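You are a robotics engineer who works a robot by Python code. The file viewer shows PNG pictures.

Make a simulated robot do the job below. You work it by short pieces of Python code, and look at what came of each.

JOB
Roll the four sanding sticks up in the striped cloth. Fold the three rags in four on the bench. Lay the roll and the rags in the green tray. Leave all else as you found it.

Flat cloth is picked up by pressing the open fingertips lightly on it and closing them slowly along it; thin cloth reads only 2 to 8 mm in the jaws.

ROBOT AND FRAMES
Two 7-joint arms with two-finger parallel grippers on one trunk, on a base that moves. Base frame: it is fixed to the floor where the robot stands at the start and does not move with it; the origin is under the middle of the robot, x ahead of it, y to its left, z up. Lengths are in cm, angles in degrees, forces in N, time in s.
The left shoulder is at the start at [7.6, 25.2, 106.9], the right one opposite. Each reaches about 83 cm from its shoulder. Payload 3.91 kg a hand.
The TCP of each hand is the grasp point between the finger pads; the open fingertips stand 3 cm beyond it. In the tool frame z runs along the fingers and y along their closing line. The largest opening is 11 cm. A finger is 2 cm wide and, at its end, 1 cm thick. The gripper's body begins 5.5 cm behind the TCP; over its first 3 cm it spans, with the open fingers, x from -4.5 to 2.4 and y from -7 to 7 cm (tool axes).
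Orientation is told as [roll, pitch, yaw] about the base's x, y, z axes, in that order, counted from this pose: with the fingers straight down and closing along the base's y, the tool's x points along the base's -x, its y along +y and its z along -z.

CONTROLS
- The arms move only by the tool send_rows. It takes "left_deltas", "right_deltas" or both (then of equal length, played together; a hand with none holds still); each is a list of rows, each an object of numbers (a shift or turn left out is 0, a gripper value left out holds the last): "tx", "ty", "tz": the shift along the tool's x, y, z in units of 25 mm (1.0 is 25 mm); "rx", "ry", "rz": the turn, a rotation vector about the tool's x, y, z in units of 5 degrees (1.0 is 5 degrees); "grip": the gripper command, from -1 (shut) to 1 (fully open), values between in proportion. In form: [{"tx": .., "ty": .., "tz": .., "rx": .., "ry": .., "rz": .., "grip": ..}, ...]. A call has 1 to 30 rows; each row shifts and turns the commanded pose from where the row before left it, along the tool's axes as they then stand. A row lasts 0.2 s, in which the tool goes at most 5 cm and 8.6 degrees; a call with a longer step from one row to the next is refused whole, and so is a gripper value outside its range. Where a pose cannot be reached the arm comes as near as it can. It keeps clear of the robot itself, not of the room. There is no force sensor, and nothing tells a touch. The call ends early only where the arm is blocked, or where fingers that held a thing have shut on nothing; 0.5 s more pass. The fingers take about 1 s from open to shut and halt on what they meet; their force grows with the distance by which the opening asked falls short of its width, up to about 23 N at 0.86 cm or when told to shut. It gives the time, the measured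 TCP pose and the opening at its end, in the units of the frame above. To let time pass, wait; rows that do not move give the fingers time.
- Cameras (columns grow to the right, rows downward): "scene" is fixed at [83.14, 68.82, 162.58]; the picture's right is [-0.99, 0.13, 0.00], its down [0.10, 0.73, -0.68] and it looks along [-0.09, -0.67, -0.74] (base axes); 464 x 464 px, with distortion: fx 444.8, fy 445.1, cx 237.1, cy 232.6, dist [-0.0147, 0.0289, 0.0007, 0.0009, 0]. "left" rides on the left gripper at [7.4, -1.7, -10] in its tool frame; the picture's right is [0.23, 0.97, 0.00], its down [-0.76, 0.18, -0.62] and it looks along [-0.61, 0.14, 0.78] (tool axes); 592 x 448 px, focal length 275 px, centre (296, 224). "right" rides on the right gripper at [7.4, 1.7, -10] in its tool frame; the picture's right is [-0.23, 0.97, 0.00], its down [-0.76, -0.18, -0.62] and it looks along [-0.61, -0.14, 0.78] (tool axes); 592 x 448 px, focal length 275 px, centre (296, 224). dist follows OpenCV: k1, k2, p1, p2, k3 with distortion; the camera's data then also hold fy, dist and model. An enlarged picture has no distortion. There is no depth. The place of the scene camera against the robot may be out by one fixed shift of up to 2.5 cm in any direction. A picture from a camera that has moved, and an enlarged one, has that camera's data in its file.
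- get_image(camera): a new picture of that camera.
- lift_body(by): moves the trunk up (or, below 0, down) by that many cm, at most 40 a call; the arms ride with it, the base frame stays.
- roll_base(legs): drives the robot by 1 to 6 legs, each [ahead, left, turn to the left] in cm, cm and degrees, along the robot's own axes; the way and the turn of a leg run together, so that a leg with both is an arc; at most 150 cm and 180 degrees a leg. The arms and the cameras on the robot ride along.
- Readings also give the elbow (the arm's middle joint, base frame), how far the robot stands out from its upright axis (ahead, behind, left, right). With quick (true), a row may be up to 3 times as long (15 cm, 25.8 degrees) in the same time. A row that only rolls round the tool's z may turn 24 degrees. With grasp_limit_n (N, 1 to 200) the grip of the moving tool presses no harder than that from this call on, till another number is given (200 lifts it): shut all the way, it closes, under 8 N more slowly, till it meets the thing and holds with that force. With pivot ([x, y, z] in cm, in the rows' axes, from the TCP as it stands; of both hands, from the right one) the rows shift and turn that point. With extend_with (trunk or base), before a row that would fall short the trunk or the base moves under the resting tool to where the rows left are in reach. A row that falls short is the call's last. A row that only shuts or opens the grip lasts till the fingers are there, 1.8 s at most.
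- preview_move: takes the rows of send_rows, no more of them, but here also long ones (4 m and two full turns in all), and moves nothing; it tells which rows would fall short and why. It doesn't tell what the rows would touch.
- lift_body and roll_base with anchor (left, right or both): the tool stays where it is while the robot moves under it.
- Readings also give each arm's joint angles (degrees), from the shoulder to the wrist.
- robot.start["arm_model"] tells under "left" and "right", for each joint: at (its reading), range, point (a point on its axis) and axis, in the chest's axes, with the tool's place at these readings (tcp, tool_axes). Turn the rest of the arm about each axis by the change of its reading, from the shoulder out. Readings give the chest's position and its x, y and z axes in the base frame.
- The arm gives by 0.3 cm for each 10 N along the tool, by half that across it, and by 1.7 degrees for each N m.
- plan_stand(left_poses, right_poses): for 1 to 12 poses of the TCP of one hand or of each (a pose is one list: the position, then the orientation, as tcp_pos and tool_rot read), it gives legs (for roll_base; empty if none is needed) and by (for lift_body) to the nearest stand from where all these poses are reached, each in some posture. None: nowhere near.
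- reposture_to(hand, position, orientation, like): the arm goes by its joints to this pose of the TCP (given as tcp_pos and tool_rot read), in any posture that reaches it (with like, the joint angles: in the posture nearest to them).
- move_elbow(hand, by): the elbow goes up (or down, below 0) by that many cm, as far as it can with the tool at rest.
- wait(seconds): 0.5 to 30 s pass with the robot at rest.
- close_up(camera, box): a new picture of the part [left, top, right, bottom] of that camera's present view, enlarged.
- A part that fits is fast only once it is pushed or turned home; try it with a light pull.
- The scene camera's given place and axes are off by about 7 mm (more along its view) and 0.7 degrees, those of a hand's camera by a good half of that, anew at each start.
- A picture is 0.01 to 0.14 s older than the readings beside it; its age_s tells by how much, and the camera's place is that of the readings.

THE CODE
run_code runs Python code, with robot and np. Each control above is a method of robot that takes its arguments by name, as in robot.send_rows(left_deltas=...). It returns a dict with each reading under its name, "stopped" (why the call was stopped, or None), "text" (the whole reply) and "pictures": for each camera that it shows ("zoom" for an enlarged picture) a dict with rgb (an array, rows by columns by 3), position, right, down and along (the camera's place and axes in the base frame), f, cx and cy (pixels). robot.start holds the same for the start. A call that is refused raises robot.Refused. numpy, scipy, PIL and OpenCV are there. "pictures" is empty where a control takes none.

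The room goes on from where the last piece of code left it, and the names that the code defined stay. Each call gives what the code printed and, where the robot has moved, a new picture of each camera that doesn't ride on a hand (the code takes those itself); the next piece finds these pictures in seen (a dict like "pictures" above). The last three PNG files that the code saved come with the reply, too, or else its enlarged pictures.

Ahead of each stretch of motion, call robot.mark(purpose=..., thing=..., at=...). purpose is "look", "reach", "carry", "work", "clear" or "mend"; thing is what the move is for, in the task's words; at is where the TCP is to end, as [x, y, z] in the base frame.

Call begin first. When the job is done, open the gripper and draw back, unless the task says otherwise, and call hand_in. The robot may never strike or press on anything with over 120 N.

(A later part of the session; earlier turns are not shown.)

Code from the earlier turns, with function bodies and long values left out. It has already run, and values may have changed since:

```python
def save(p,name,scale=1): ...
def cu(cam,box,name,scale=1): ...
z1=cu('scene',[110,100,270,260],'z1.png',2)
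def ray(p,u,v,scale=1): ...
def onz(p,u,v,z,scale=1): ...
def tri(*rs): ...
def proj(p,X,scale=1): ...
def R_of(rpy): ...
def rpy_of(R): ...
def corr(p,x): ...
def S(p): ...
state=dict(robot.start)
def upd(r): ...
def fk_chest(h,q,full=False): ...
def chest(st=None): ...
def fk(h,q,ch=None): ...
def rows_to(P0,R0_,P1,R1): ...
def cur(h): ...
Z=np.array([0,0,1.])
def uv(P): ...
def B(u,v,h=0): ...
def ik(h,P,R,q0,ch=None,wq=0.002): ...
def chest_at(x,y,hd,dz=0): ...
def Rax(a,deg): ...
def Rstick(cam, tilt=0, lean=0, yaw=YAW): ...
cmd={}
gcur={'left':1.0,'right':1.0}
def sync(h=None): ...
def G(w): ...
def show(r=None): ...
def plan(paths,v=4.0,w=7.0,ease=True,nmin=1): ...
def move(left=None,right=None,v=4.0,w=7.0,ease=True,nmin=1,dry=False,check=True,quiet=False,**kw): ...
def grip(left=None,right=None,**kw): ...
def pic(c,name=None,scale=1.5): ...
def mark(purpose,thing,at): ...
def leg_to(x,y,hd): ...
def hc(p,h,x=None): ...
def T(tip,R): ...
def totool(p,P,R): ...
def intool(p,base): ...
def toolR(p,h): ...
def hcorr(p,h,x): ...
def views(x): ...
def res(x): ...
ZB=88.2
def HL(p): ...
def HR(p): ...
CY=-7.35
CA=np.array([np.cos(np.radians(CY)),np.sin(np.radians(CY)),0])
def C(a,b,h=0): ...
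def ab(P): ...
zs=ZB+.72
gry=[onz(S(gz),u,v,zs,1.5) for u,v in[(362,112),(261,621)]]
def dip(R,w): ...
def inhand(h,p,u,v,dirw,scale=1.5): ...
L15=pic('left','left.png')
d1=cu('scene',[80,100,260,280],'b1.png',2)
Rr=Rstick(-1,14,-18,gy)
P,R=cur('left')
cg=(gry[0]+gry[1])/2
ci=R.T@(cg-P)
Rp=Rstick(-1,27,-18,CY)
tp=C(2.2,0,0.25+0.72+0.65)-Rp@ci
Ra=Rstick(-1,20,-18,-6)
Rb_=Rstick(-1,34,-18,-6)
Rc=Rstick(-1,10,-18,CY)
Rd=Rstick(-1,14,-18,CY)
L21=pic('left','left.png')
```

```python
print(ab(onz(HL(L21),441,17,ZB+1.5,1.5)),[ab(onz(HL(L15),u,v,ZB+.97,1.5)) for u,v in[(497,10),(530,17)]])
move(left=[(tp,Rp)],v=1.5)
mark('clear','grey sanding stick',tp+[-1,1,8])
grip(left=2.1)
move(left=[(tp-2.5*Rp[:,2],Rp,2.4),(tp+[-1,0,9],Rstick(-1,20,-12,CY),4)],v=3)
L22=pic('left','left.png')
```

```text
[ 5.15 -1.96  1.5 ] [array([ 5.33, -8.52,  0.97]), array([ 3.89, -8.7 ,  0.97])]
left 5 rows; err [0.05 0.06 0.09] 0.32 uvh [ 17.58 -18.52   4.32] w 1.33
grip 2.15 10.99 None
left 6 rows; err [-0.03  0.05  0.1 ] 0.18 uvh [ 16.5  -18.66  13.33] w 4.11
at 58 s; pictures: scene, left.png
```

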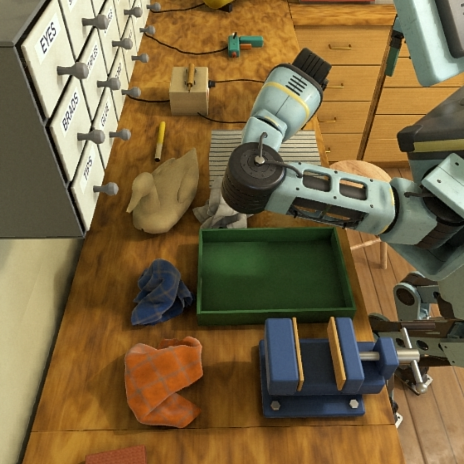

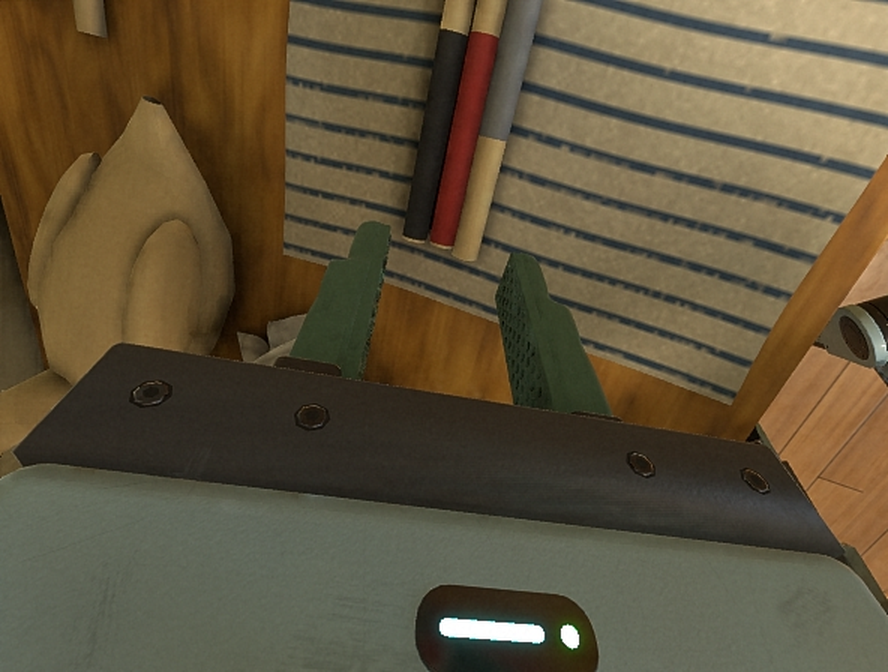

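```python
yel=[onz(S(d1),u,v,zs,2) for u,v in[(427,122),(400,308)]];print(yel,np.linalg.norm(yel[0]-yel[1]),onz(HL(L22),92,33,zs,1.5))
print('tail',tri(ray(HL(L22),152,100,1.5),ray(HL(L21),86,107,1.5),ray(S(d1),591,248,2)))
yd=(yel[1]-yel[0])/np.linalg.norm(yel[1]-yel[0]);yy=np.degrees(np.arctan2(-yd[0],yd[1]));print(yy)
gp=np.array([88.79,-29.49,0])-7.5*yd
Rr=Rstick(-1,14,-22,yy);tipr=np.array([gp[0]+0.1,gp[1],ZB+dip(Rr,2.6)-0.1])
Ra=Rstick(-1,20,-18,yy)
w=[(T([78,-34,99],Ra),Ra),(T(tipr+[-0.8,0.3,3.5],Rr),Rr,3.4)]
print(ik('left',T(tipr,Rr),Rr,np.array(state['left_joint angles'])))
move(left=w+[(T(tipr,Rr),Rr)],dry=True)
```

```text
[array([ 87.68, -45.78,  88.92]), array([ 89.56, -29.14,  88.92])] 16.749235649047577 [ 89.42 -29.29  88.92]
tail (array([ 79.54, -25.6 ,  94.25]), [0.11, 0.07, 0.15])
-6.446520087207883
(array([121.43,  22.43, -81.98,  31.08, -94.81,  67.91, -38.54]), np.float64(0.007617113521127872))
PREVIEW 11 rows: every row is in reach
at 58 s; pictures: scene
```

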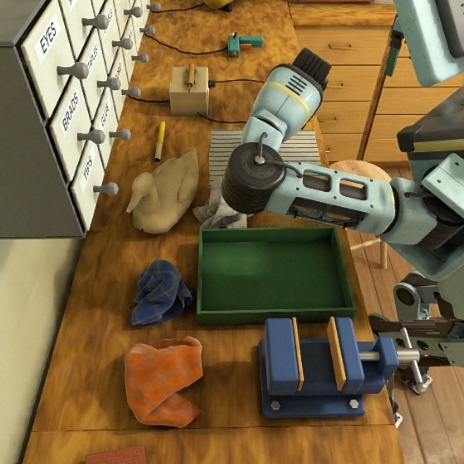

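```python
gp=yel[1]-7.8*yd
tipr=np.array([gp[0]+0.1,gp[1],ZB+dip(Rr,2.6)-0.1])
mark('reach','yellow sanding stick',T(tipr,Rr))
move(left=[(T([78,-34,99],Ra),Ra),(T(tipr+[-0.6,0,3.2],Rr),Rr,3.4)]);show()
L23=pic('left','left.png')
```

```text
left 11 rows; err [0.04 0.06 0.15] 0.24 uvh [ 44.51 -30.72   6.8 ] w 3.51
left uvh [ 44.51 -30.72   6.8 ] xyz [87.68, -35.63, 95.0] rot [-15.1, 21.5, 78.1] w 3.51 q [124, 22, -81, 29, -95, 71, -40] elb [ 66.  -3. 109.]
right uvh [-18.16 -37.01  22.98] xyz [24.71, -34.68, 111.18] rot [-0.1, -0.5, -52.3] w 10.99 q [155, 42, -86, 114, -57, 103, -104] elb [ -3. -44. 121.]
t 60.6 base [14.8, 7.12, -52.5] chest [18.22, 2.49, 107.94] stopped None
at 61 s; pictures: scene, left.png
```

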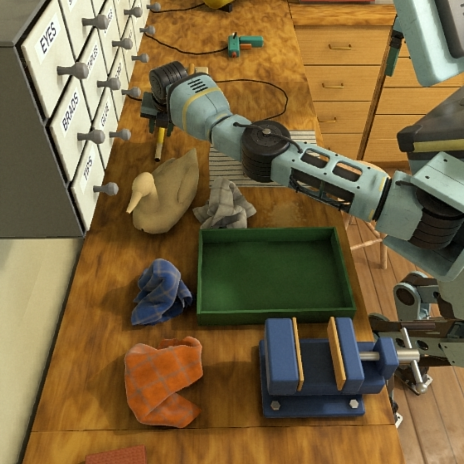

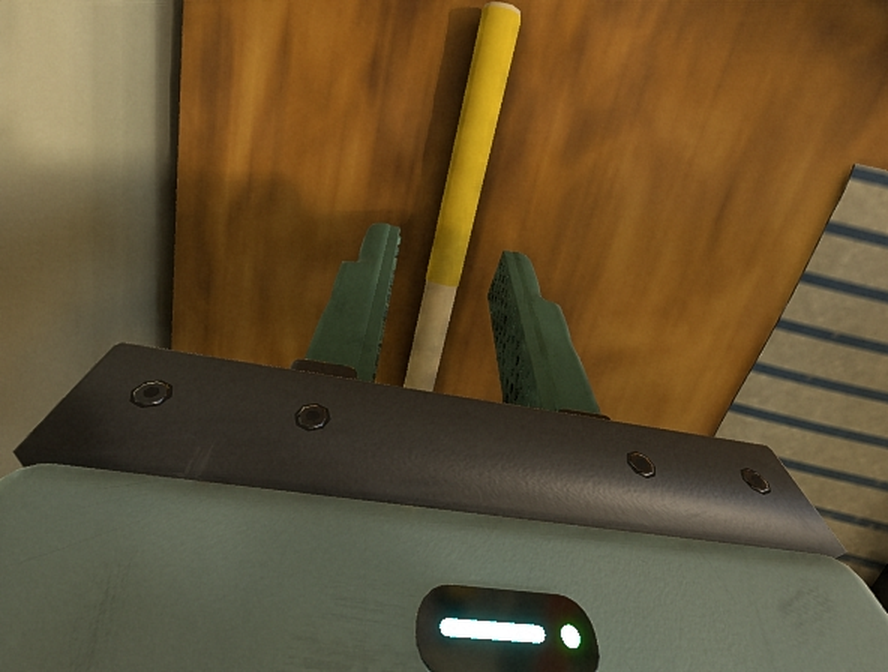

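```python
print(onz(HL(L23),442,286,ZB+1.45,1.5),onz(HL(L23),501,8,ZB+1.2,1.5))
print('on cloth',[ab(onz(HL(L22),u,v,ZB+1.4,1.5)) for u,v in[(454,31),(485,34),(492,138),(415,238),(441,245),(465,259)]])
move(left=[(T(tipr,Rr),Rr,2.6)],v=1.3)
move(left=[(cmd['left'][0]+[0.05,0,0.0],None,1.8)],v=1.2)
grip(left=0)
L24=pic('left','b1.png')
```

```text
[ 88.65 -35.57  89.65] [ 87.57 -45.79  89.4 ]
on cloth [array([ 5.22, -2.04,  1.4 ]), array([ 3.69, -2.17,  1.4 ]), array([2.15, 2.03, 1.4 ]), array([5.16, 8.1 , 1.4 ]), array([3.53, 8.05, 1.4 ]), array([1.96, 8.42, 1.4 ])]
left 5 rows; err [0.01 0.03 0.11] 0.2 uvh [ 45.08 -30.68   3.56] w 2.63
left 1 rows; err [0.08 0.07 0.06] 0.24 uvh [ 45.19 -30.63   3.51] w 1.81
grip 1.44 10.99 None
at 63 s; pictures: scene, b1.png
```

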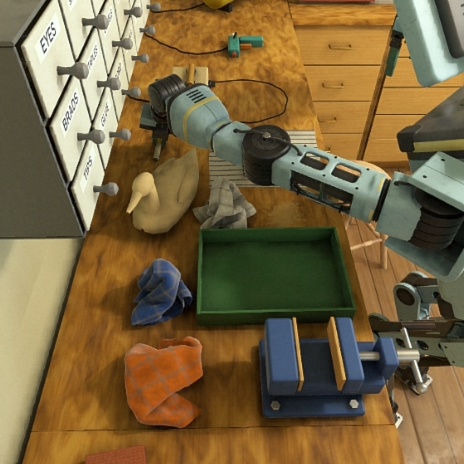

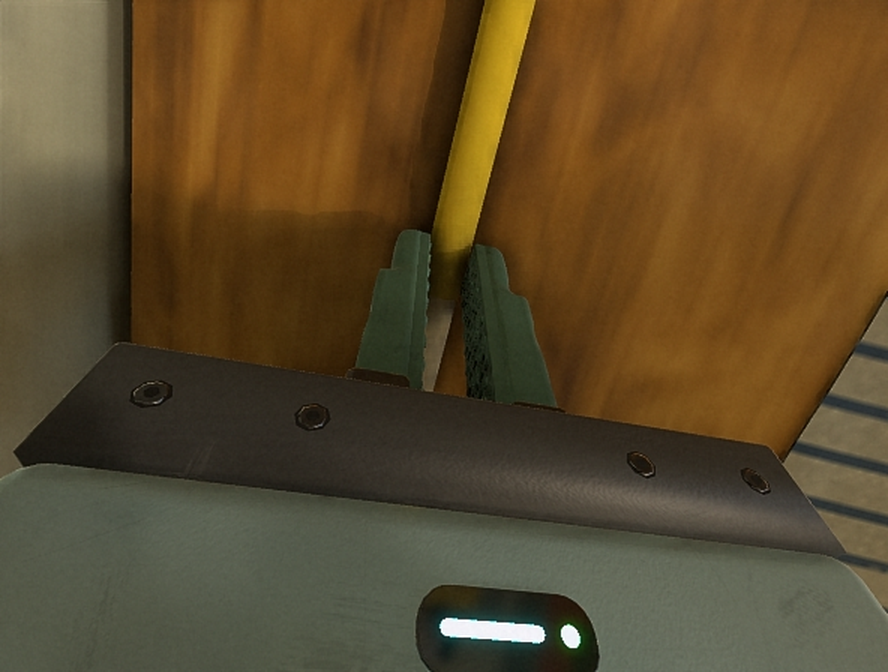

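```python
P,R=cur('left');cy_=np.array([87.57,-45.85,zs+.03])+8.5*yd;ci=R.T@(cy_-P);ci[1]=0;print(ci)
Rp=Rstick(-1,0,-22,CY);tp=C(2.88,-0.1,2.5)-Rp@ci
mark('carry','yellow sanding stick',tp)
move(left=[(T([87.5,-37,93],Rr),Rr),(T([79,-35,99],Rstick(-1,10,-22,CY)),Rstick(-1,10,-22,CY)),(tp+[2,-1,5],Rp),(tp+[0,0,1.5],Rp)])
L25=pic('left','b1.png')
move(left=[(tp,Rp)],v=1.0)
L26=pic('left','left.png')
```

```text
[0.55 0.   3.24]
left 11 rows; err [0.03 0.03 0.08] 0.31 uvh [ 19.49 -23.95   6.88] w 1.44
left 2 rows; err [0.02 0.02 0.07] 0.32 uvh [ 19.48 -23.96   5.37] w 1.44
at 67 s; pictures: scene, b1.png, left.png
```

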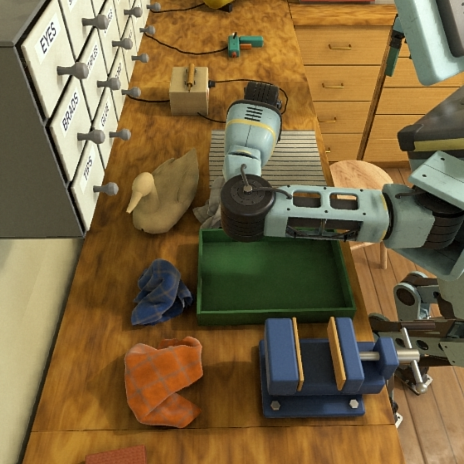

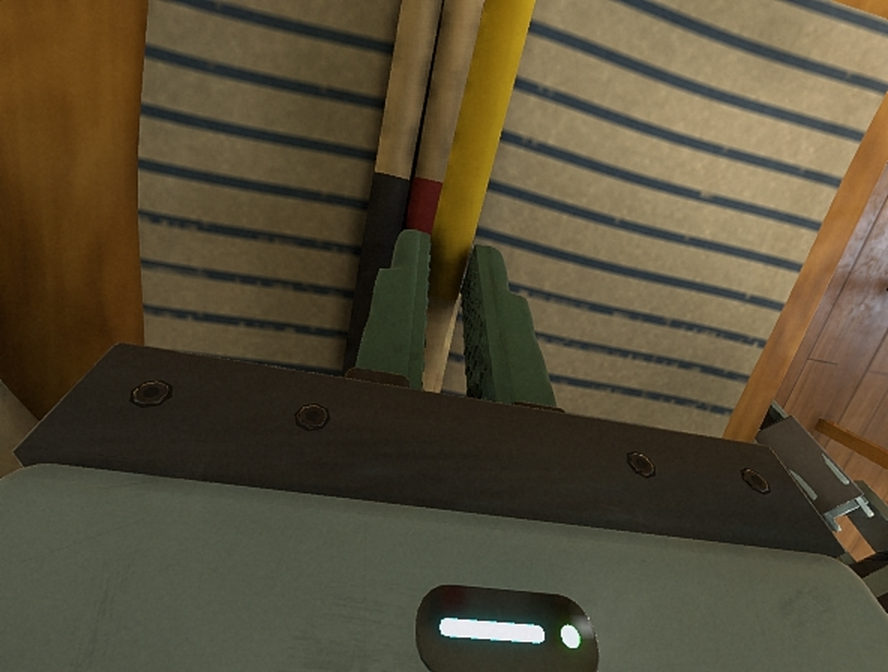

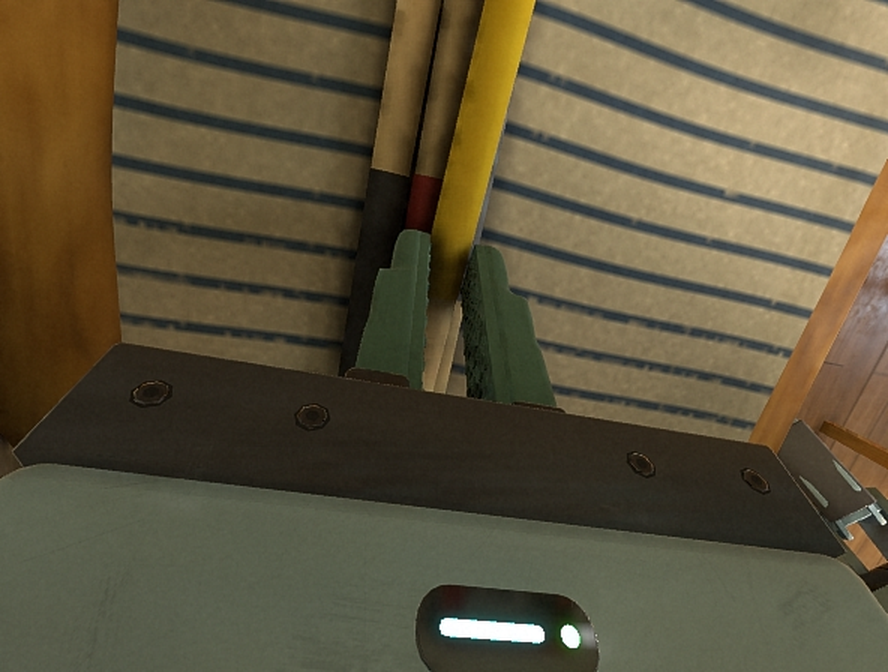

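```python
mark('clear','yellow sanding stick',tp+[0,0,4])
grip(left=2.2)
Rq=Rstick(-1,14,0,-15)
move(left=[(tp-2.5*Rp[:,2],Rp,2.4),(T([68,-24,96.5],Rstick(-1,8,-10,-10)),Rstick(-1,8,-10,-10),1.0)],v=3)
L27=pic('left','left.png')
```

```text
grip 2.26 10.99 None
left 5 rows; err [0.04 0.07 0.06] 0.32 uvh [ 23.28 -20.81  11.29] w 0.96
at 69 s; pictures: scene, left.png
```

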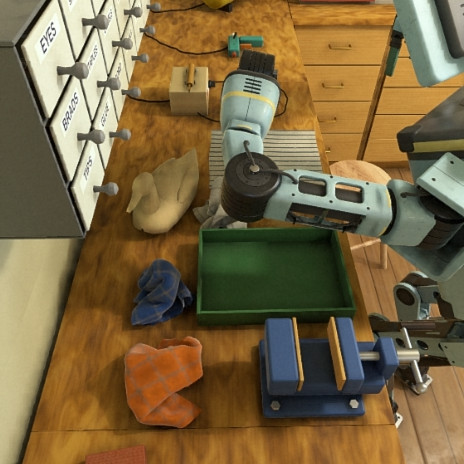

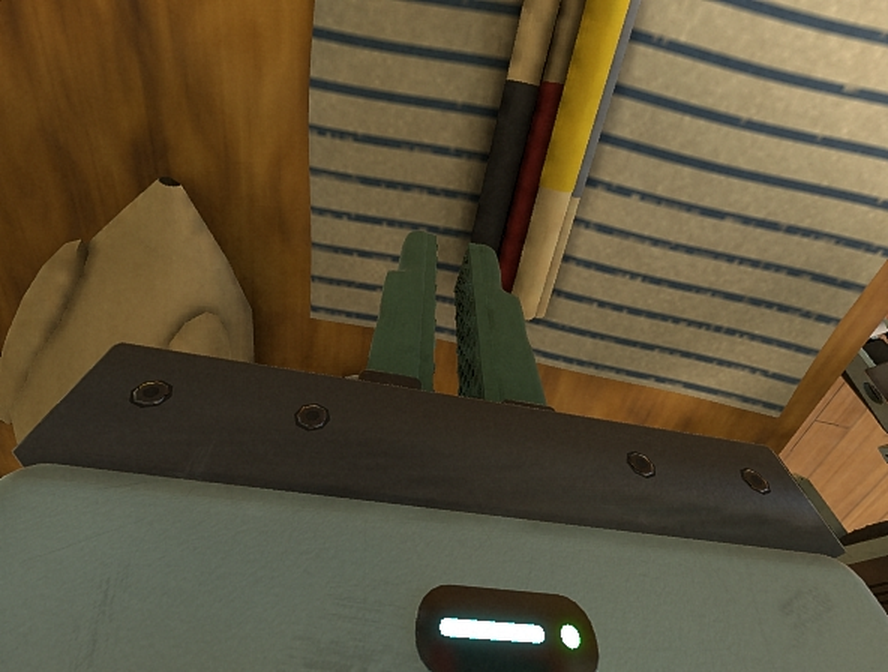

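```python
print([onz(HL(L27),u,v,z,1.5) for u,v,z in[(182,185,94.2),(215,245,93.3),(250,310,92)]])
cen=np.array([85,-7.1,0])
p0=np.array([76.6,-21.0,91.2])
def arc(deg): 
    Rz=Rax(Z,deg);return cen+Rz@(p0-cen),Rstick(-1,14,0,-14+deg*0.4)
w=[(T(p0+[-1,0,2.5],arc(0)[1]),arc(0)[1],0)]+[(T(*arc(a)),arc(a)[1]) for a in(0,8,16,24)]
print([arc(a)[0] for a in(0,8,16,24,32)])
mark('mend','wooden duck',w[-1][0])
move(left=w[:2],v=3)
move(left=w[2:],v=1.0)
L28=pic('left','left.png');d1=cu('scene',[80,100,260,280],'b1.png',2)
```

```text
[array([ 78.95, -25.48,  94.2 ]), array([ 78.67, -22.83,  93.3 ]), array([ 78.35, -19.11,  92.  ])]
[array([ 76.6, -21. ,  91.2]), array([ 78.62, -22.03,  91.2 ]), array([ 80.76, -22.78,  91.2 ]), array([ 82.98, -23.21,  91.2 ]), array([ 85.24, -23.34,  91.2 ])]
left 6 rows; err [0.13 0.05 0.02] 0.2 uvh [ 31.22 -17.3    5.93] w 0.0
left 9 rows; err [0.07 0.05 0.1 ] 0.1 uvh [ 37.75 -18.9    6.01] w 0.0
at 73 s; pictures: scene, left.png, b1.png
```

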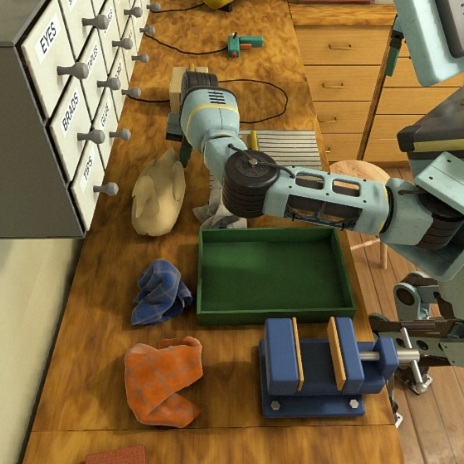

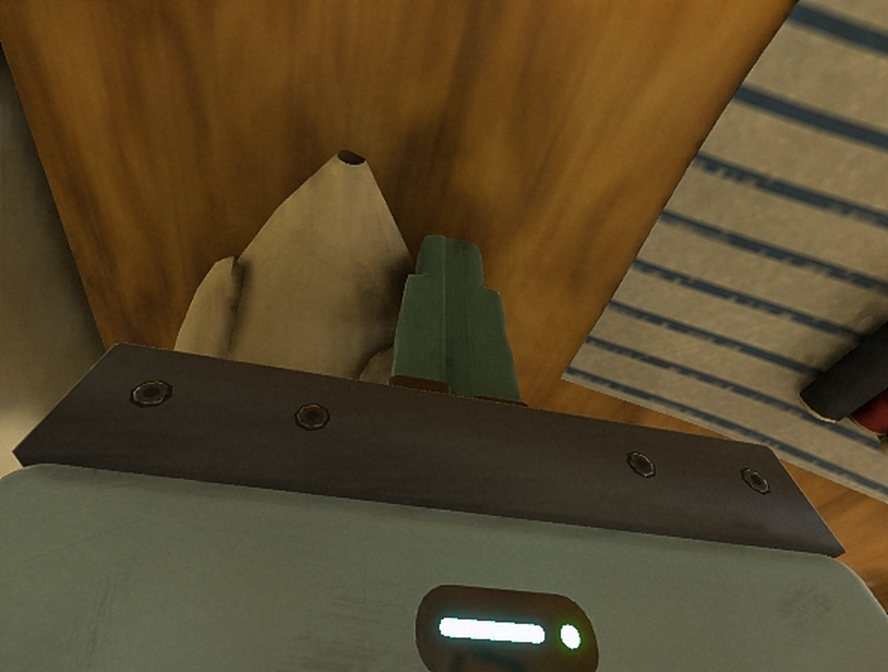

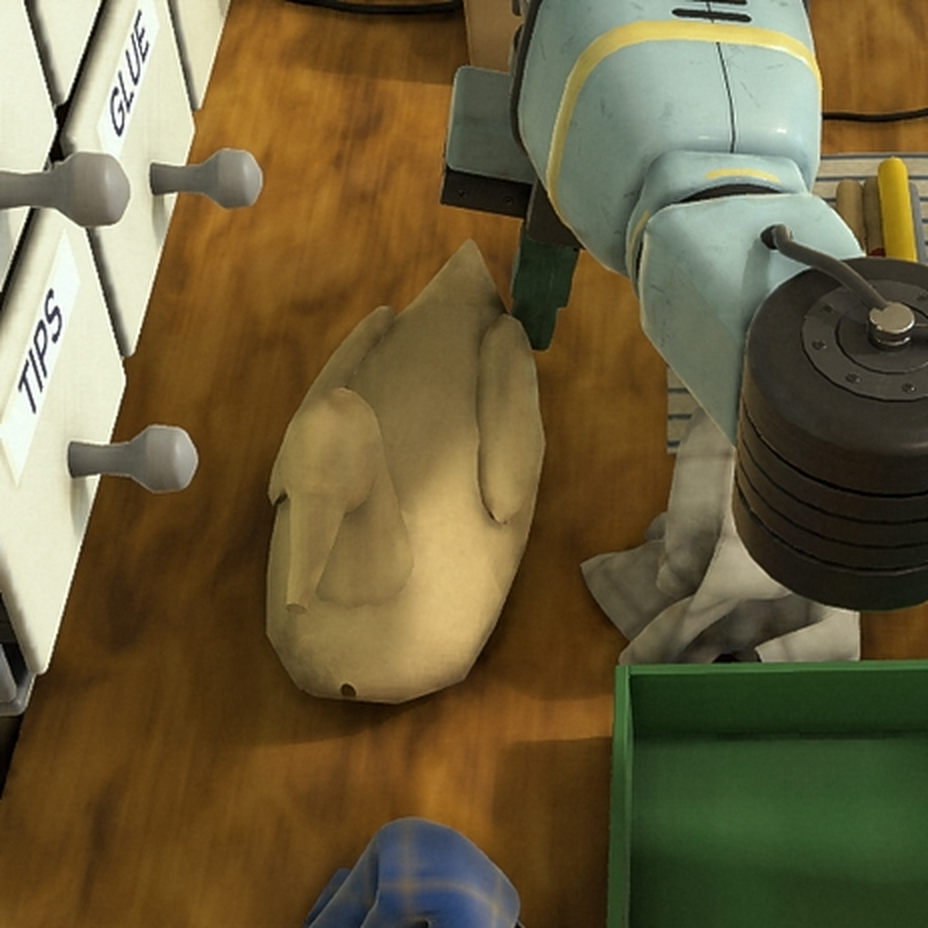

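```python
o_t,o_b=onz(S(z1),266,287,94.2,2),onz(S(z1),279,801,92,2);n_t,n_b=onz(S(d1),471,240,94.2,2),onz(S(d1),348,690,92,2)
print(o_t,o_b,n_t,n_b,[np.degrees(np.arctan2(*(b-t)[1::-1])) for t,b in[(o_t,o_b),(n_t,n_b)]])
```

```text
[ 89.41 -26.55  94.2 ] [89.75  1.8  92.  ] [ 85.47 -27.3   94.2 ] [92.    0.23 92.  ] [np.float64(89.31015992780345), np.float64(76.64654151720825)]
at 73 s; pictures: none, as the robot has not moved
```

```python
P,R=cmd['left']
mark('mend','wooden duck',P+[3.9,0.2,0])
move(left=[(P+[3.9,0.2,0],Rstick(-1,14,0,0))],v=1.0)
d1=cu('scene',[80,100,260,280],'b1.png',2)
```

```text
left 6 rows; err [0.05 0.08 0.08] 0.2 uvh [ 41.58 -18.22   5.99] w 0.0
at 75 s; pictures: scene, b1.png
```

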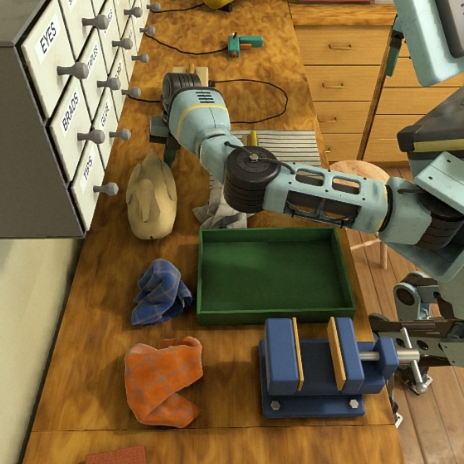

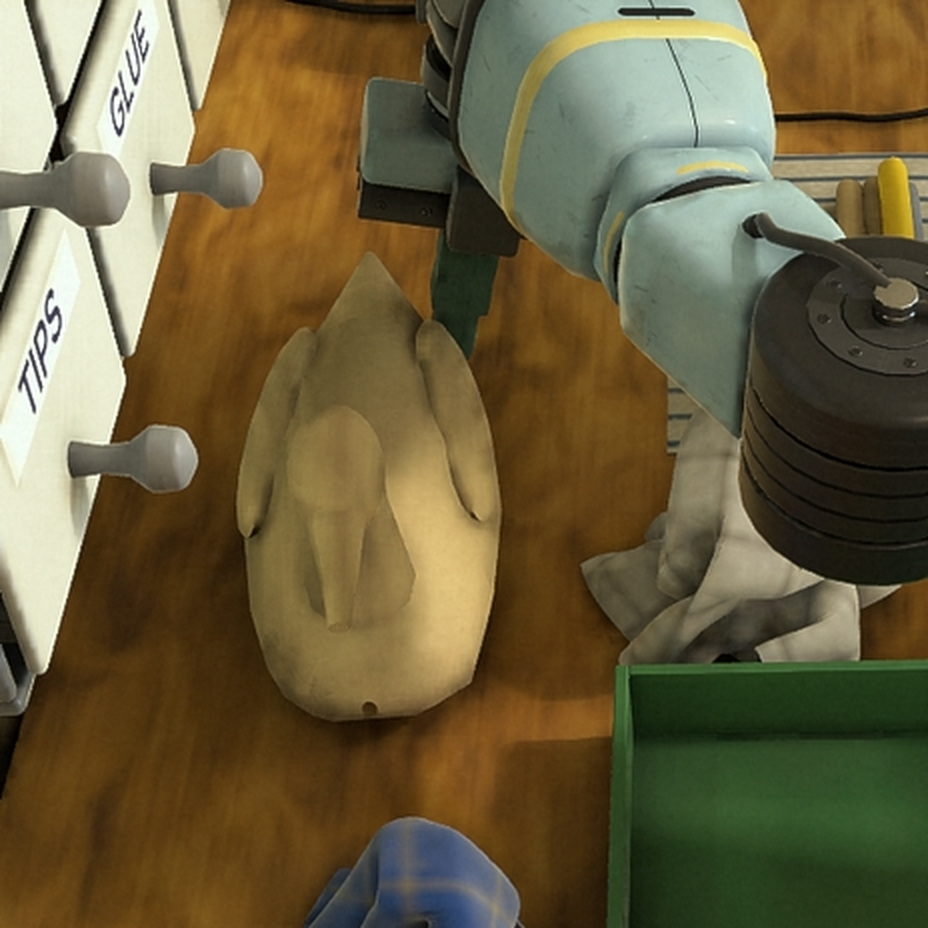

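```python
n_t,n_b=onz(S(d1),372,253,94.2,2),onz(S(d1),370,708,92,2);print(n_t,n_b)
Rl=Rstick(-1,0,-8,CY)
P,R=cmd['left']
mark('reach','striped cloth',T(C(13.5,10,8),Rl))
move(left=[(P+[-3,-0.3,1.5],None,1),(T(C(13.5,10,8),Rl),Rl,4)],v=3)
lg=leg_to(14.8,-15,-6.8);print(lg)
r=upd(robot.roll_base(legs=[lg],anchor='left'));print(r['text']);sync()
L30=pic('left','left.png');R30=pic('right','right.png')
```

```text
[ 90.34 -26.86  94.2 ] [91.1   1.38 92.  ]
left 7 rows; err [0.08 0.07 0.05] 0.27 uvh [ 30.27 -15.25  11.02] w 4.03
[11.23831860125714, -19.7428827405856, 45.7]
time_s: 83.6
left_tcp_pos: [75.46, -17.85, 99.21]
left_tool_rot: [0.1, 8.1, 83.8]
left_gripper_width: 4.03
left_joint angles: [129.0, 11.2, -81.7, 64.0, -82.9, 95.3, -35.8]
left_elbow: [58.1, 9.19, 111.6]
right_tcp_pos: [52.02, -36.55, 111.17]
right_tool_rot: [-0.1, -0.5, -5.8]
right_gripper_width: 10.99
right_joint angles: [154.7, 42.6, -86.1, 114.0, -56.9, 102.9, -104.2]
right_elbow: [39.4, -63.39, 121.7]
trunk travel left (down, up): [-33.4, 18.1]
robot x, y, heading: [14.81, -14.98, -6.1]
stands out: [66.0, 31.0, 36.0, 52.0]
chest position: [20.57, -15.62, 108.09]
chest axes: [[0.8455, -0.0909, -0.5262], [0.1068, 0.9943, -0.0001], [0.5232, -0.0562, 0.8504]]
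at 84 s; pictures: scene, left.png, right.png
```

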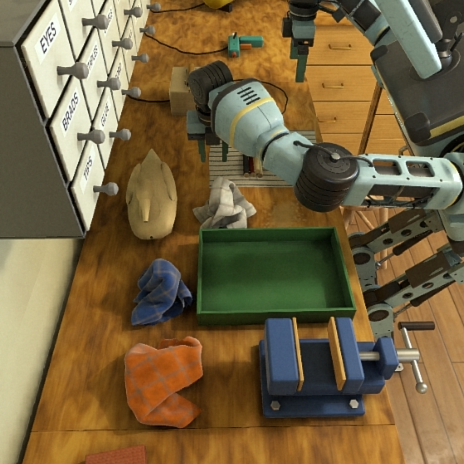

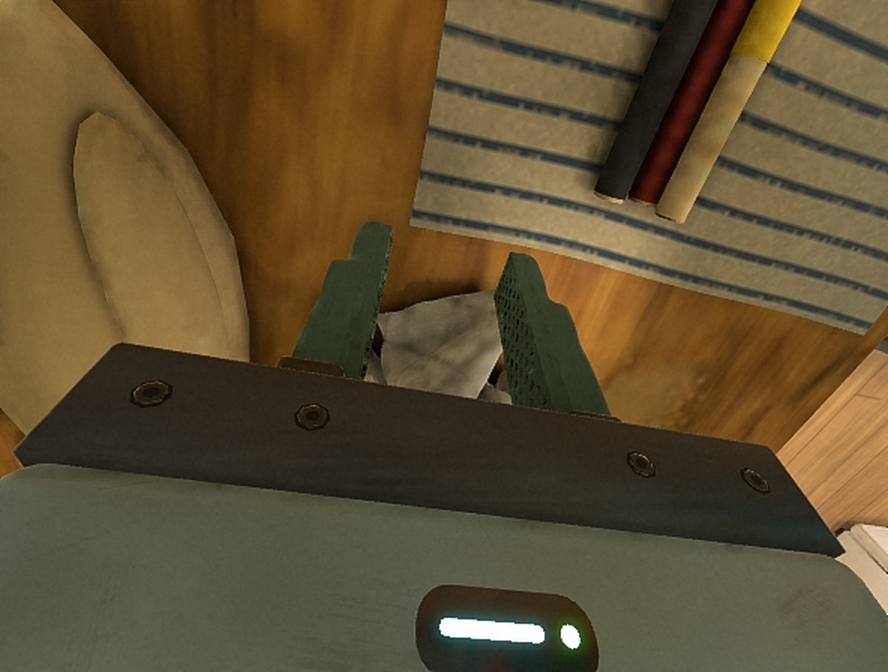

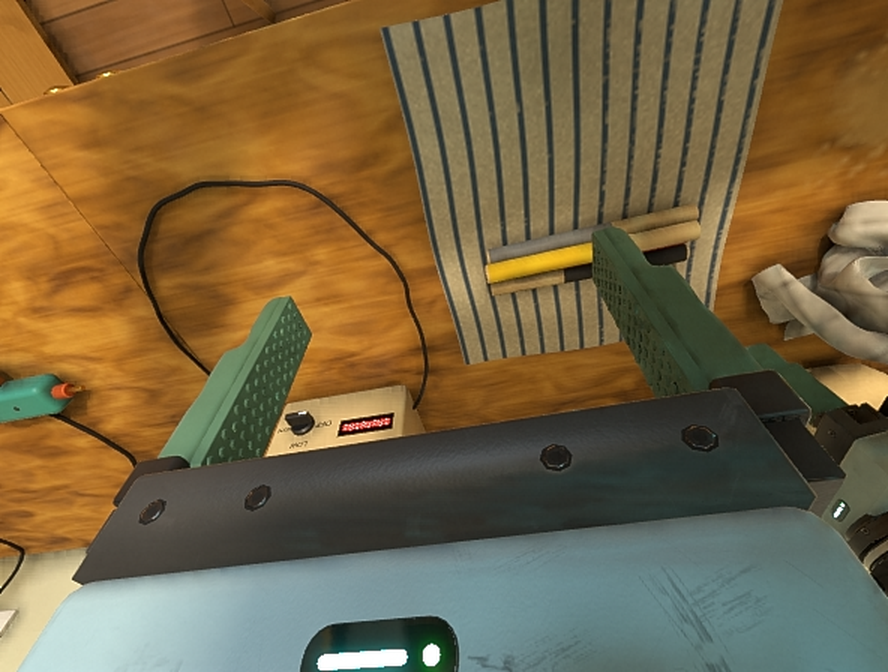

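```python
pts=dict(c4=onz(HL(L30),410,224,ZB+.2,1.5),c3=onz(HL(L30),865,335,ZB+.2,1.5),c2=onz(HR(R30),382,27,ZB+.2,1.5),c1=onz(HR(R30),467,364,ZB+.2,1.5))
for k,v in pts.items(): print(k,v,ab(v))
print('L sticks',[ab(onz(HL(L30),u,v,ZB+h,1.5)) for u,v,h in[(608,197,1.2),(643,203,1.2),(672,218,2.6)]])
print('R sticks',[ab(onz(HR(R30),u,v,ZB+h,1.5)) for u,v,h in[(686,252,1.2),(698,213,1.2),(699,229,2.6),(486,273,2.6)]])
print('yellow end',tri(ray(HL(L30),672,218,1.5),ray(HR(R30),699,229,1.5)))
print('cable',[uv(onz(HR(R30),u,v,ZB+.3,1.5)) for u,v in[(426,360),(405,285),(350,218),(290,183)]],'box',uv(onz(HR(R30),403,386,ZB,1.5)))
print('edge',[uv(onz(HR(R30),u,v,ZB,1.5)) for u,v in[(0,110),(350,0)]],uv(onz(HL(L30),887,338,ZB,1.5)))
```

```text
c4 [ 76.87 -17.22  88.4 ] [14.93 12.09  0.2 ]
c3 [ 47.56 -13.24  88.4 ] [-14.65  12.28   0.2 ]
c2 [ 44.15 -37.9   88.4 ] [-14.88 -12.61   0.2 ]
c1 [ 73.63 -41.45  88.4 ] [ 14.81 -12.36   0.2 ]
L sticks [array([5.77, 8.23, 1.2 ]), array([3.93, 8.08, 1.2 ]), array([3.01, 8.24, 2.6 ])]
R sticks [array([5.  , 8.07, 1.2 ]), array([1.61, 8.49, 1.2 ]), array([2.24, 8.03, 2.6 ]), array([ 2.73, -8.71,  2.6 ])]
yellow end (array([ 64.17, -19.36,  90.18]), [0.03, 0.03])
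cable [array([ 29.62, -42.25,   0.3 ]), array([ 20.18, -41.84,   0.3 ]), array([ 12.99, -44.47,   0.3 ]), array([  9.27, -48.03,   0.3 ])] box [ 33.16 -45.85   0.  ]
edge [array([  0.07, -66.05,   0.  ]), array([ -0.18, -39.52,   0.  ])] [  0.17 -13.15   0.  ]
at 84 s; pictures: none, as the robot has not moved
```

```python
Rl=Rstick(-1,0,-4,CY);Rr=Rstick(1,0,4,CY)
aL,aR=14.3-1.85,14.2-1.85
tl_=C(aL,9.8,0.25);tr2=C(aR,-10,0.25)
mark('reach','striped cloth',T(tl_,Rl))
move(left=[(T(tl_+[0.5,0,6],Rl),Rl,3.7),(T(tl_+[0,0,1.6],Rl),Rl)],right=[(T(tr2+[-5,0,9],Rstick(1,0,4,CY+25)),Rstick(1,0,4,CY+25),5),(T(tr2+[0,0,1.6],Rr),Rr,3.7)])
show()
L31=pic('left','left.png');R31=pic('right','right.png')
```

```text
left 16 rows; err [-0.01  0.02  0.03] 0.21 uvh [ 29.14 -15.71   4.87] w 3.74
right 16 rows; err [-0.07  0.07 -0.05] 0.29 uvh [ 28.7  -35.88   4.79] w 3.66
left uvh [ 29.14 -15.71   4.87] xyz [74.14, -18.95, 93.07] rot [0.1, 4.1, 82.5] w 3.74 q [125, 10, -86, 68, -87, 92, -33] elb [ 58.   9. 109.]
right uvh [ 28.7  -35.88   4.79] xyz [71.39, -38.94, 92.99] rot [-0.2, 3.8, -97.3] w 3.66 q [138, 32, -107, 83, -73, 81, -40] elb [ 47. -59. 115.]
t 87.3 base [14.81, -14.98, -6.1] chest [20.58, -15.63, 108.07] stopped None
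at 87 s; pictures: scene, left.png, right.png
```

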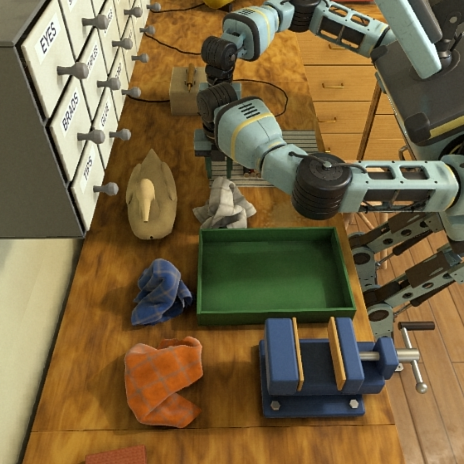

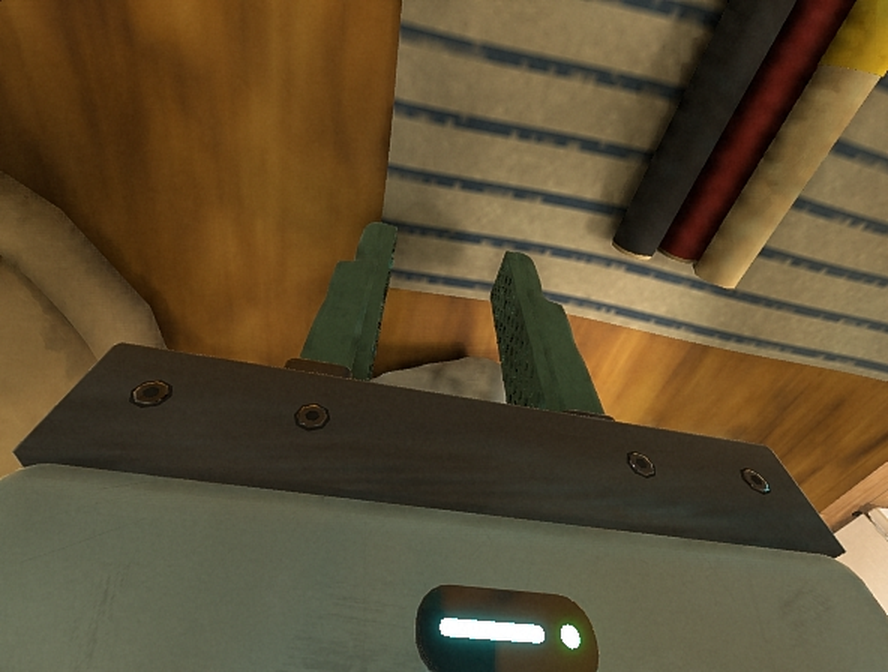

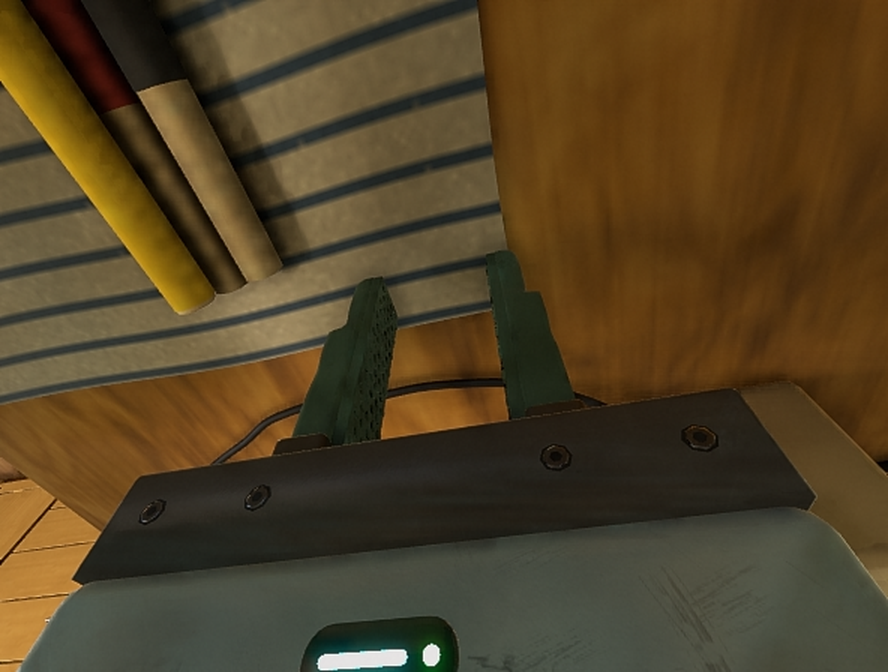

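```python
print([ab(onz(HL(L31),u,v,ZB+.2,1.5)) for u,v in[(401,0),(384,220),(440,293)]],[ab(onz(HR(R31),u,v,ZB+.2,1.5)) for u,v in[(478,0),(506,245),(450,317)]])
move(left=[(T(tl_+[0,0,-0.1],Rl),Rl)],right=[(T(tr2+[0,0,-0.1],Rr),Rr)],v=1.0)
L32=pic('left','left.png');R32=pic('right','right.png')
```

```text
[array([15.3,  3. ,  0.2]), array([14.87,  9.43,  0.2 ]), array([12.17, 11.99,  0.2 ])] [array([15.36, -2.15,  0.2 ]), array([15.04, -9.6 ,  0.2 ]), array([ 12.21, -12.32,   0.2 ])]
left 4 rows; err [-0.01 -0.01  0.1 ] 0.18 uvh [ 29.14 -15.73   3.24] w 3.74
right 4 rows; err [-0.03 -0.01  0.12] 0.11 uvh [ 28.75 -35.95   3.26] w 3.66
at 88 s; pictures: scene, left.png, right.png
```

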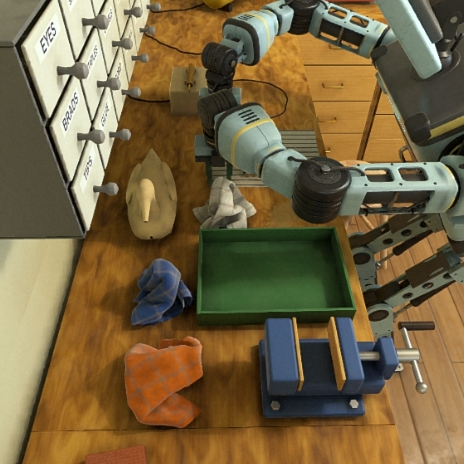

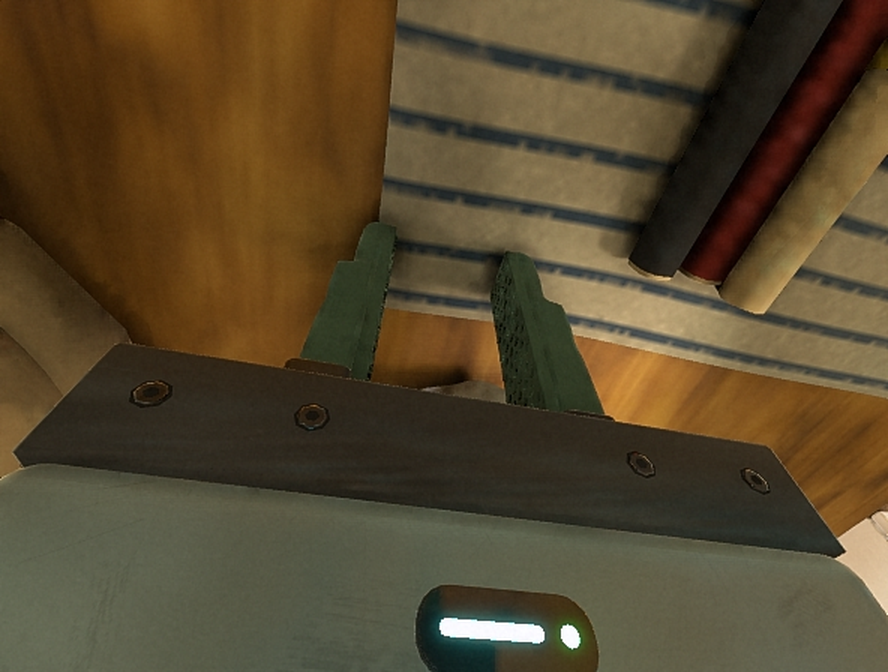

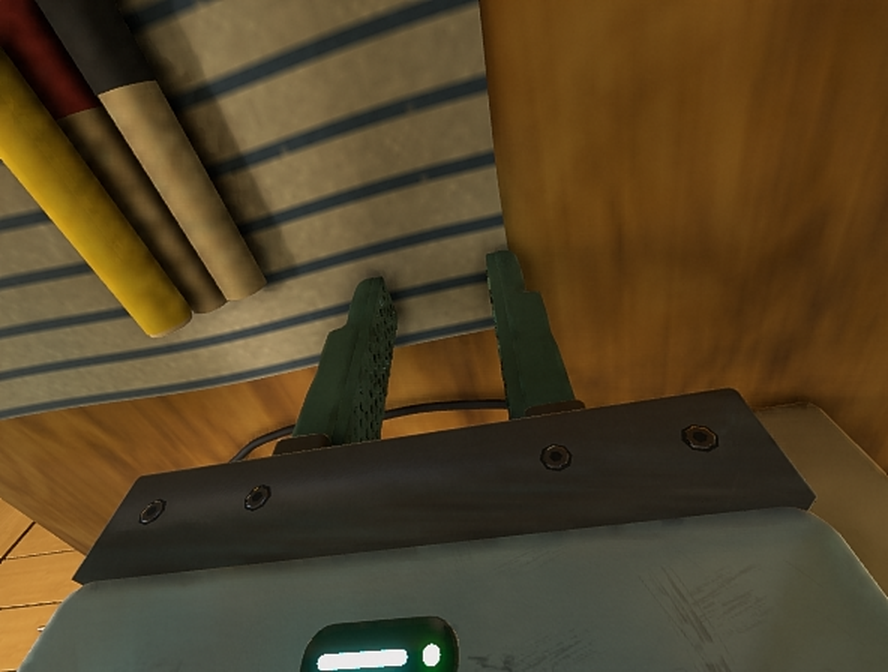

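```python
def pinch(shifts,dz=-0.05,step=0.45):
    # shifts: {hand: xyz shift of the TCP while the fingers close}
    w0={h:(gcur[h]+1)*5.5 for h in shifts};n=int(max(w0.values())/step);n=max(1,min(n,int(min(w0.values())/0.33)))
    a={}
    for h,s_ in shifts.items():
        P,R=cmd[h];rows=[];p0=P
        for i in range(1,n+1):
            p=P+np.array(s_,float)*i/n+[0,0,dz];row={k:float(x) for k,x in rows_to(p0,R,p,R).items()};row['grip']=G(w0[h]*(1-i/n));rows.append(row);p0=p
        rows.append({'grip':-1.0});a[h+'_deltas']=rows;cmd[h]=(p0,R);gcur[h]=-1.0
    r=upd(robot.send_rows(**a))
    for h in shifts: print(h,'err',cur(h)[0]-cmd[h][0],'w',state[h+'_gripper_width'],r['stopped'])
pinch({'left':-0.9*CA,'right':-0.9*CA})
L33=pic('left','left.png');R33=pic('right','right.png')
```

```text
left err [-0.01 -0.01  0.12] w 0.78 None
right err [0.04 0.   0.2 ] w 0.22 None
at 90 s; pictures: scene, left.png, right.png
```

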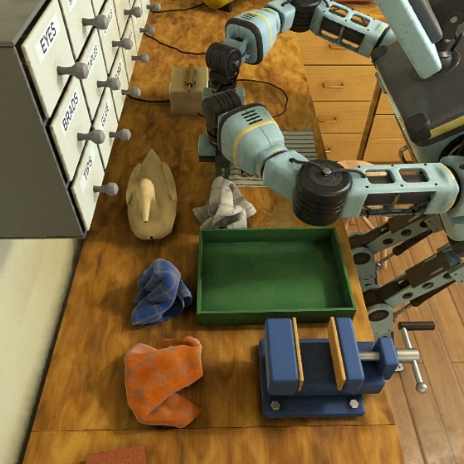

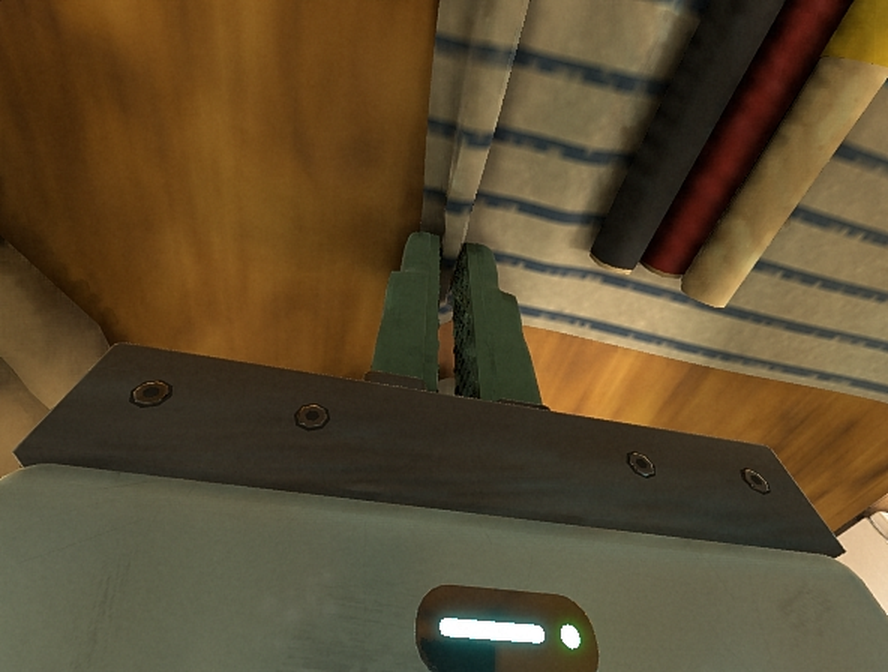

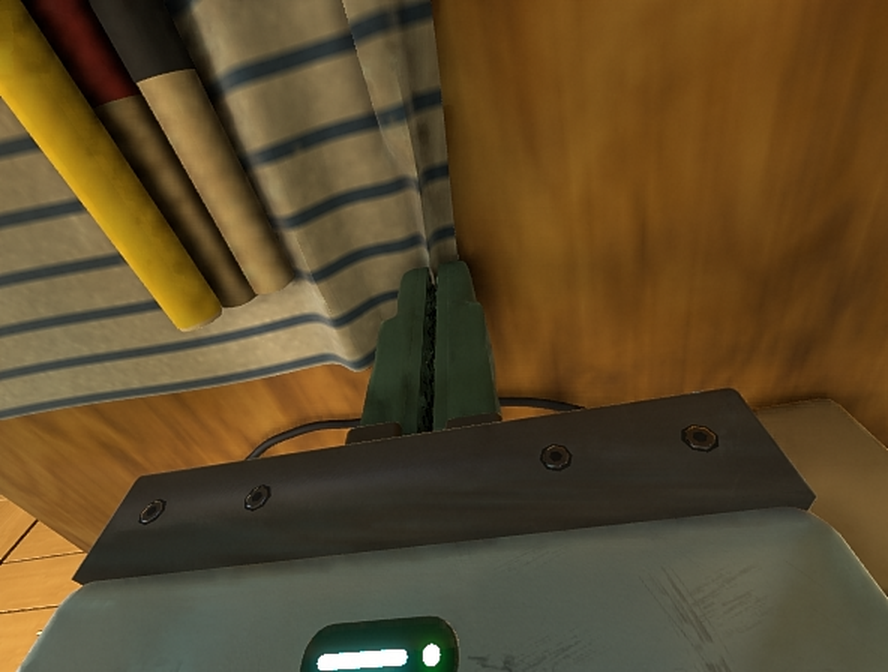

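```python
def two(pts,bL,bR,lean=4,dL=(0,0),dR=(0,0)):
    l=[];r=[]
    for a,h,t in pts:
        Rl=Rstick(-1,t,-lean,CY);Rr=Rstick(1,t,lean,CY)
        l.append((T(C(a+dL[0],bL,h+dL[1]),Rl),Rl));r.append((T(C(a+dR[0],bR,h+dR[1]),Rr),Rr))
    return dict(left=l,right=r)
mark('work','striped cloth',T(C(2.5,9.8,3.5),Rstick(-1,45,-4,CY)))
move(**two([(11.0,2.2,6),(9.0,4.4,18),(6.3,5.2,30)],9.8,-10),v=1.2,w=5)
L34=pic('left','left.png');R34=pic('right','right.png');show()
```

```text
left 10 rows; err [-0.   -0.03 -0.04] 0.18 uvh [ 21.5  -15.65   7.75] w 0.74
right 10 rows; err [-0.03  0.02  0.01] 0.07 uvh [ 21.21 -35.82   7.8 ] w 0.22
left uvh [ 21.5  -15.65   7.75] xyz [66.56, -18.02, 95.95] rot [-30.0, 3.3, 80.7] w 0.74 q [131, 22, -90, 111, -111, 85, -1] elb [ 57.  15. 112.]
right uvh [ 21.21 -35.82   7.8 ] xyz [63.95, -38.02, 96.0] rot [30.1, 3.5, -95.3] w 0.22 q [150, 46, -112, 124, -104, 68, -8] elb [ 40. -65. 118.]
t 92.8 base [14.81, -14.98, -6.1] chest [20.61, -15.63, 107.98] stopped None
at 93 s; pictures: scene, left.png, right.png
```

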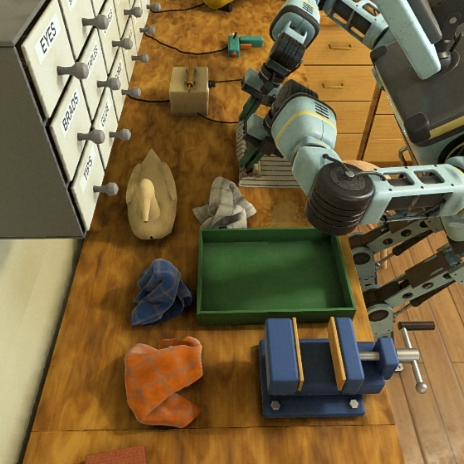

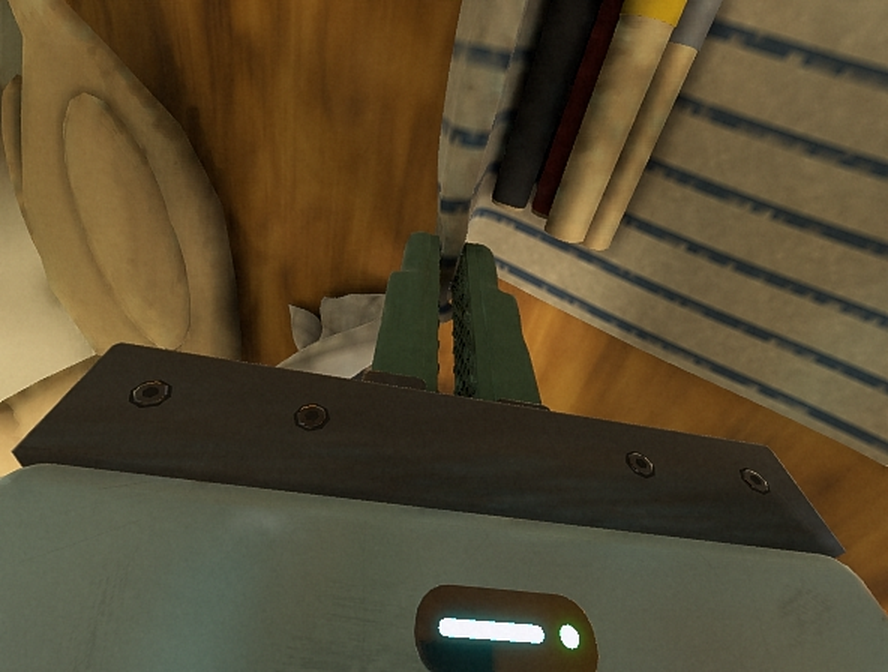

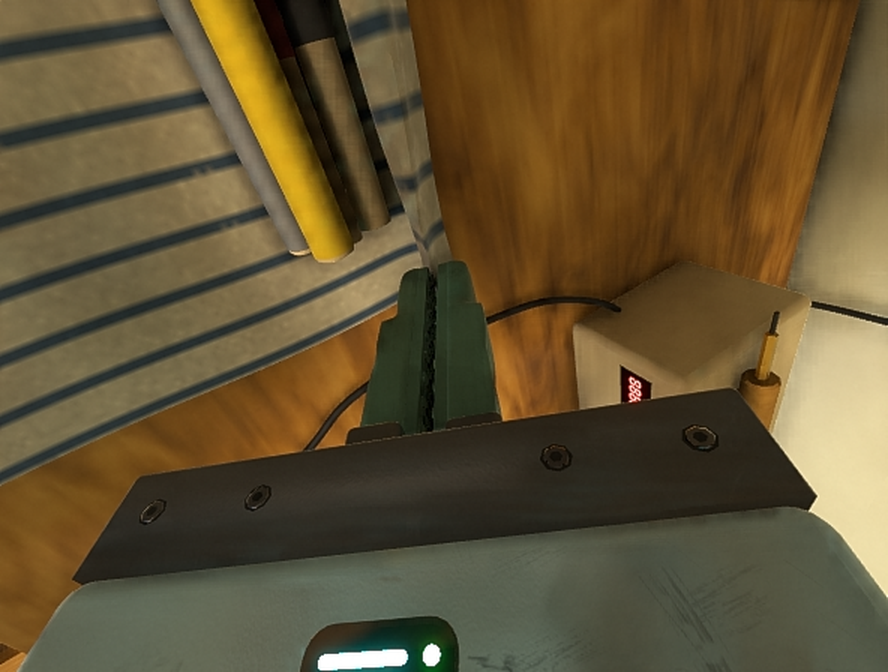

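```python
move(**two([(4.3,4.8,36),(2.4,3.6,40)],9.8,-10),v=1.0,w=5)
L35=pic('left','left.png');R35=pic('right','right.png');z=cu('scene',[200,110,320,200],'b1.png',2)
```

```text
left 7 rows; err [ 0.02  0.   -0.03] 0.14 uvh [ 17.19 -15.56   5.86] w 0.7
right 7 rows; err [ 0.    0.07 -0.02] 0.29 uvh [ 16.91 -35.71   5.87] w 0.22
at 95 s; pictures: scene, left.png, right.png, b1.png
```

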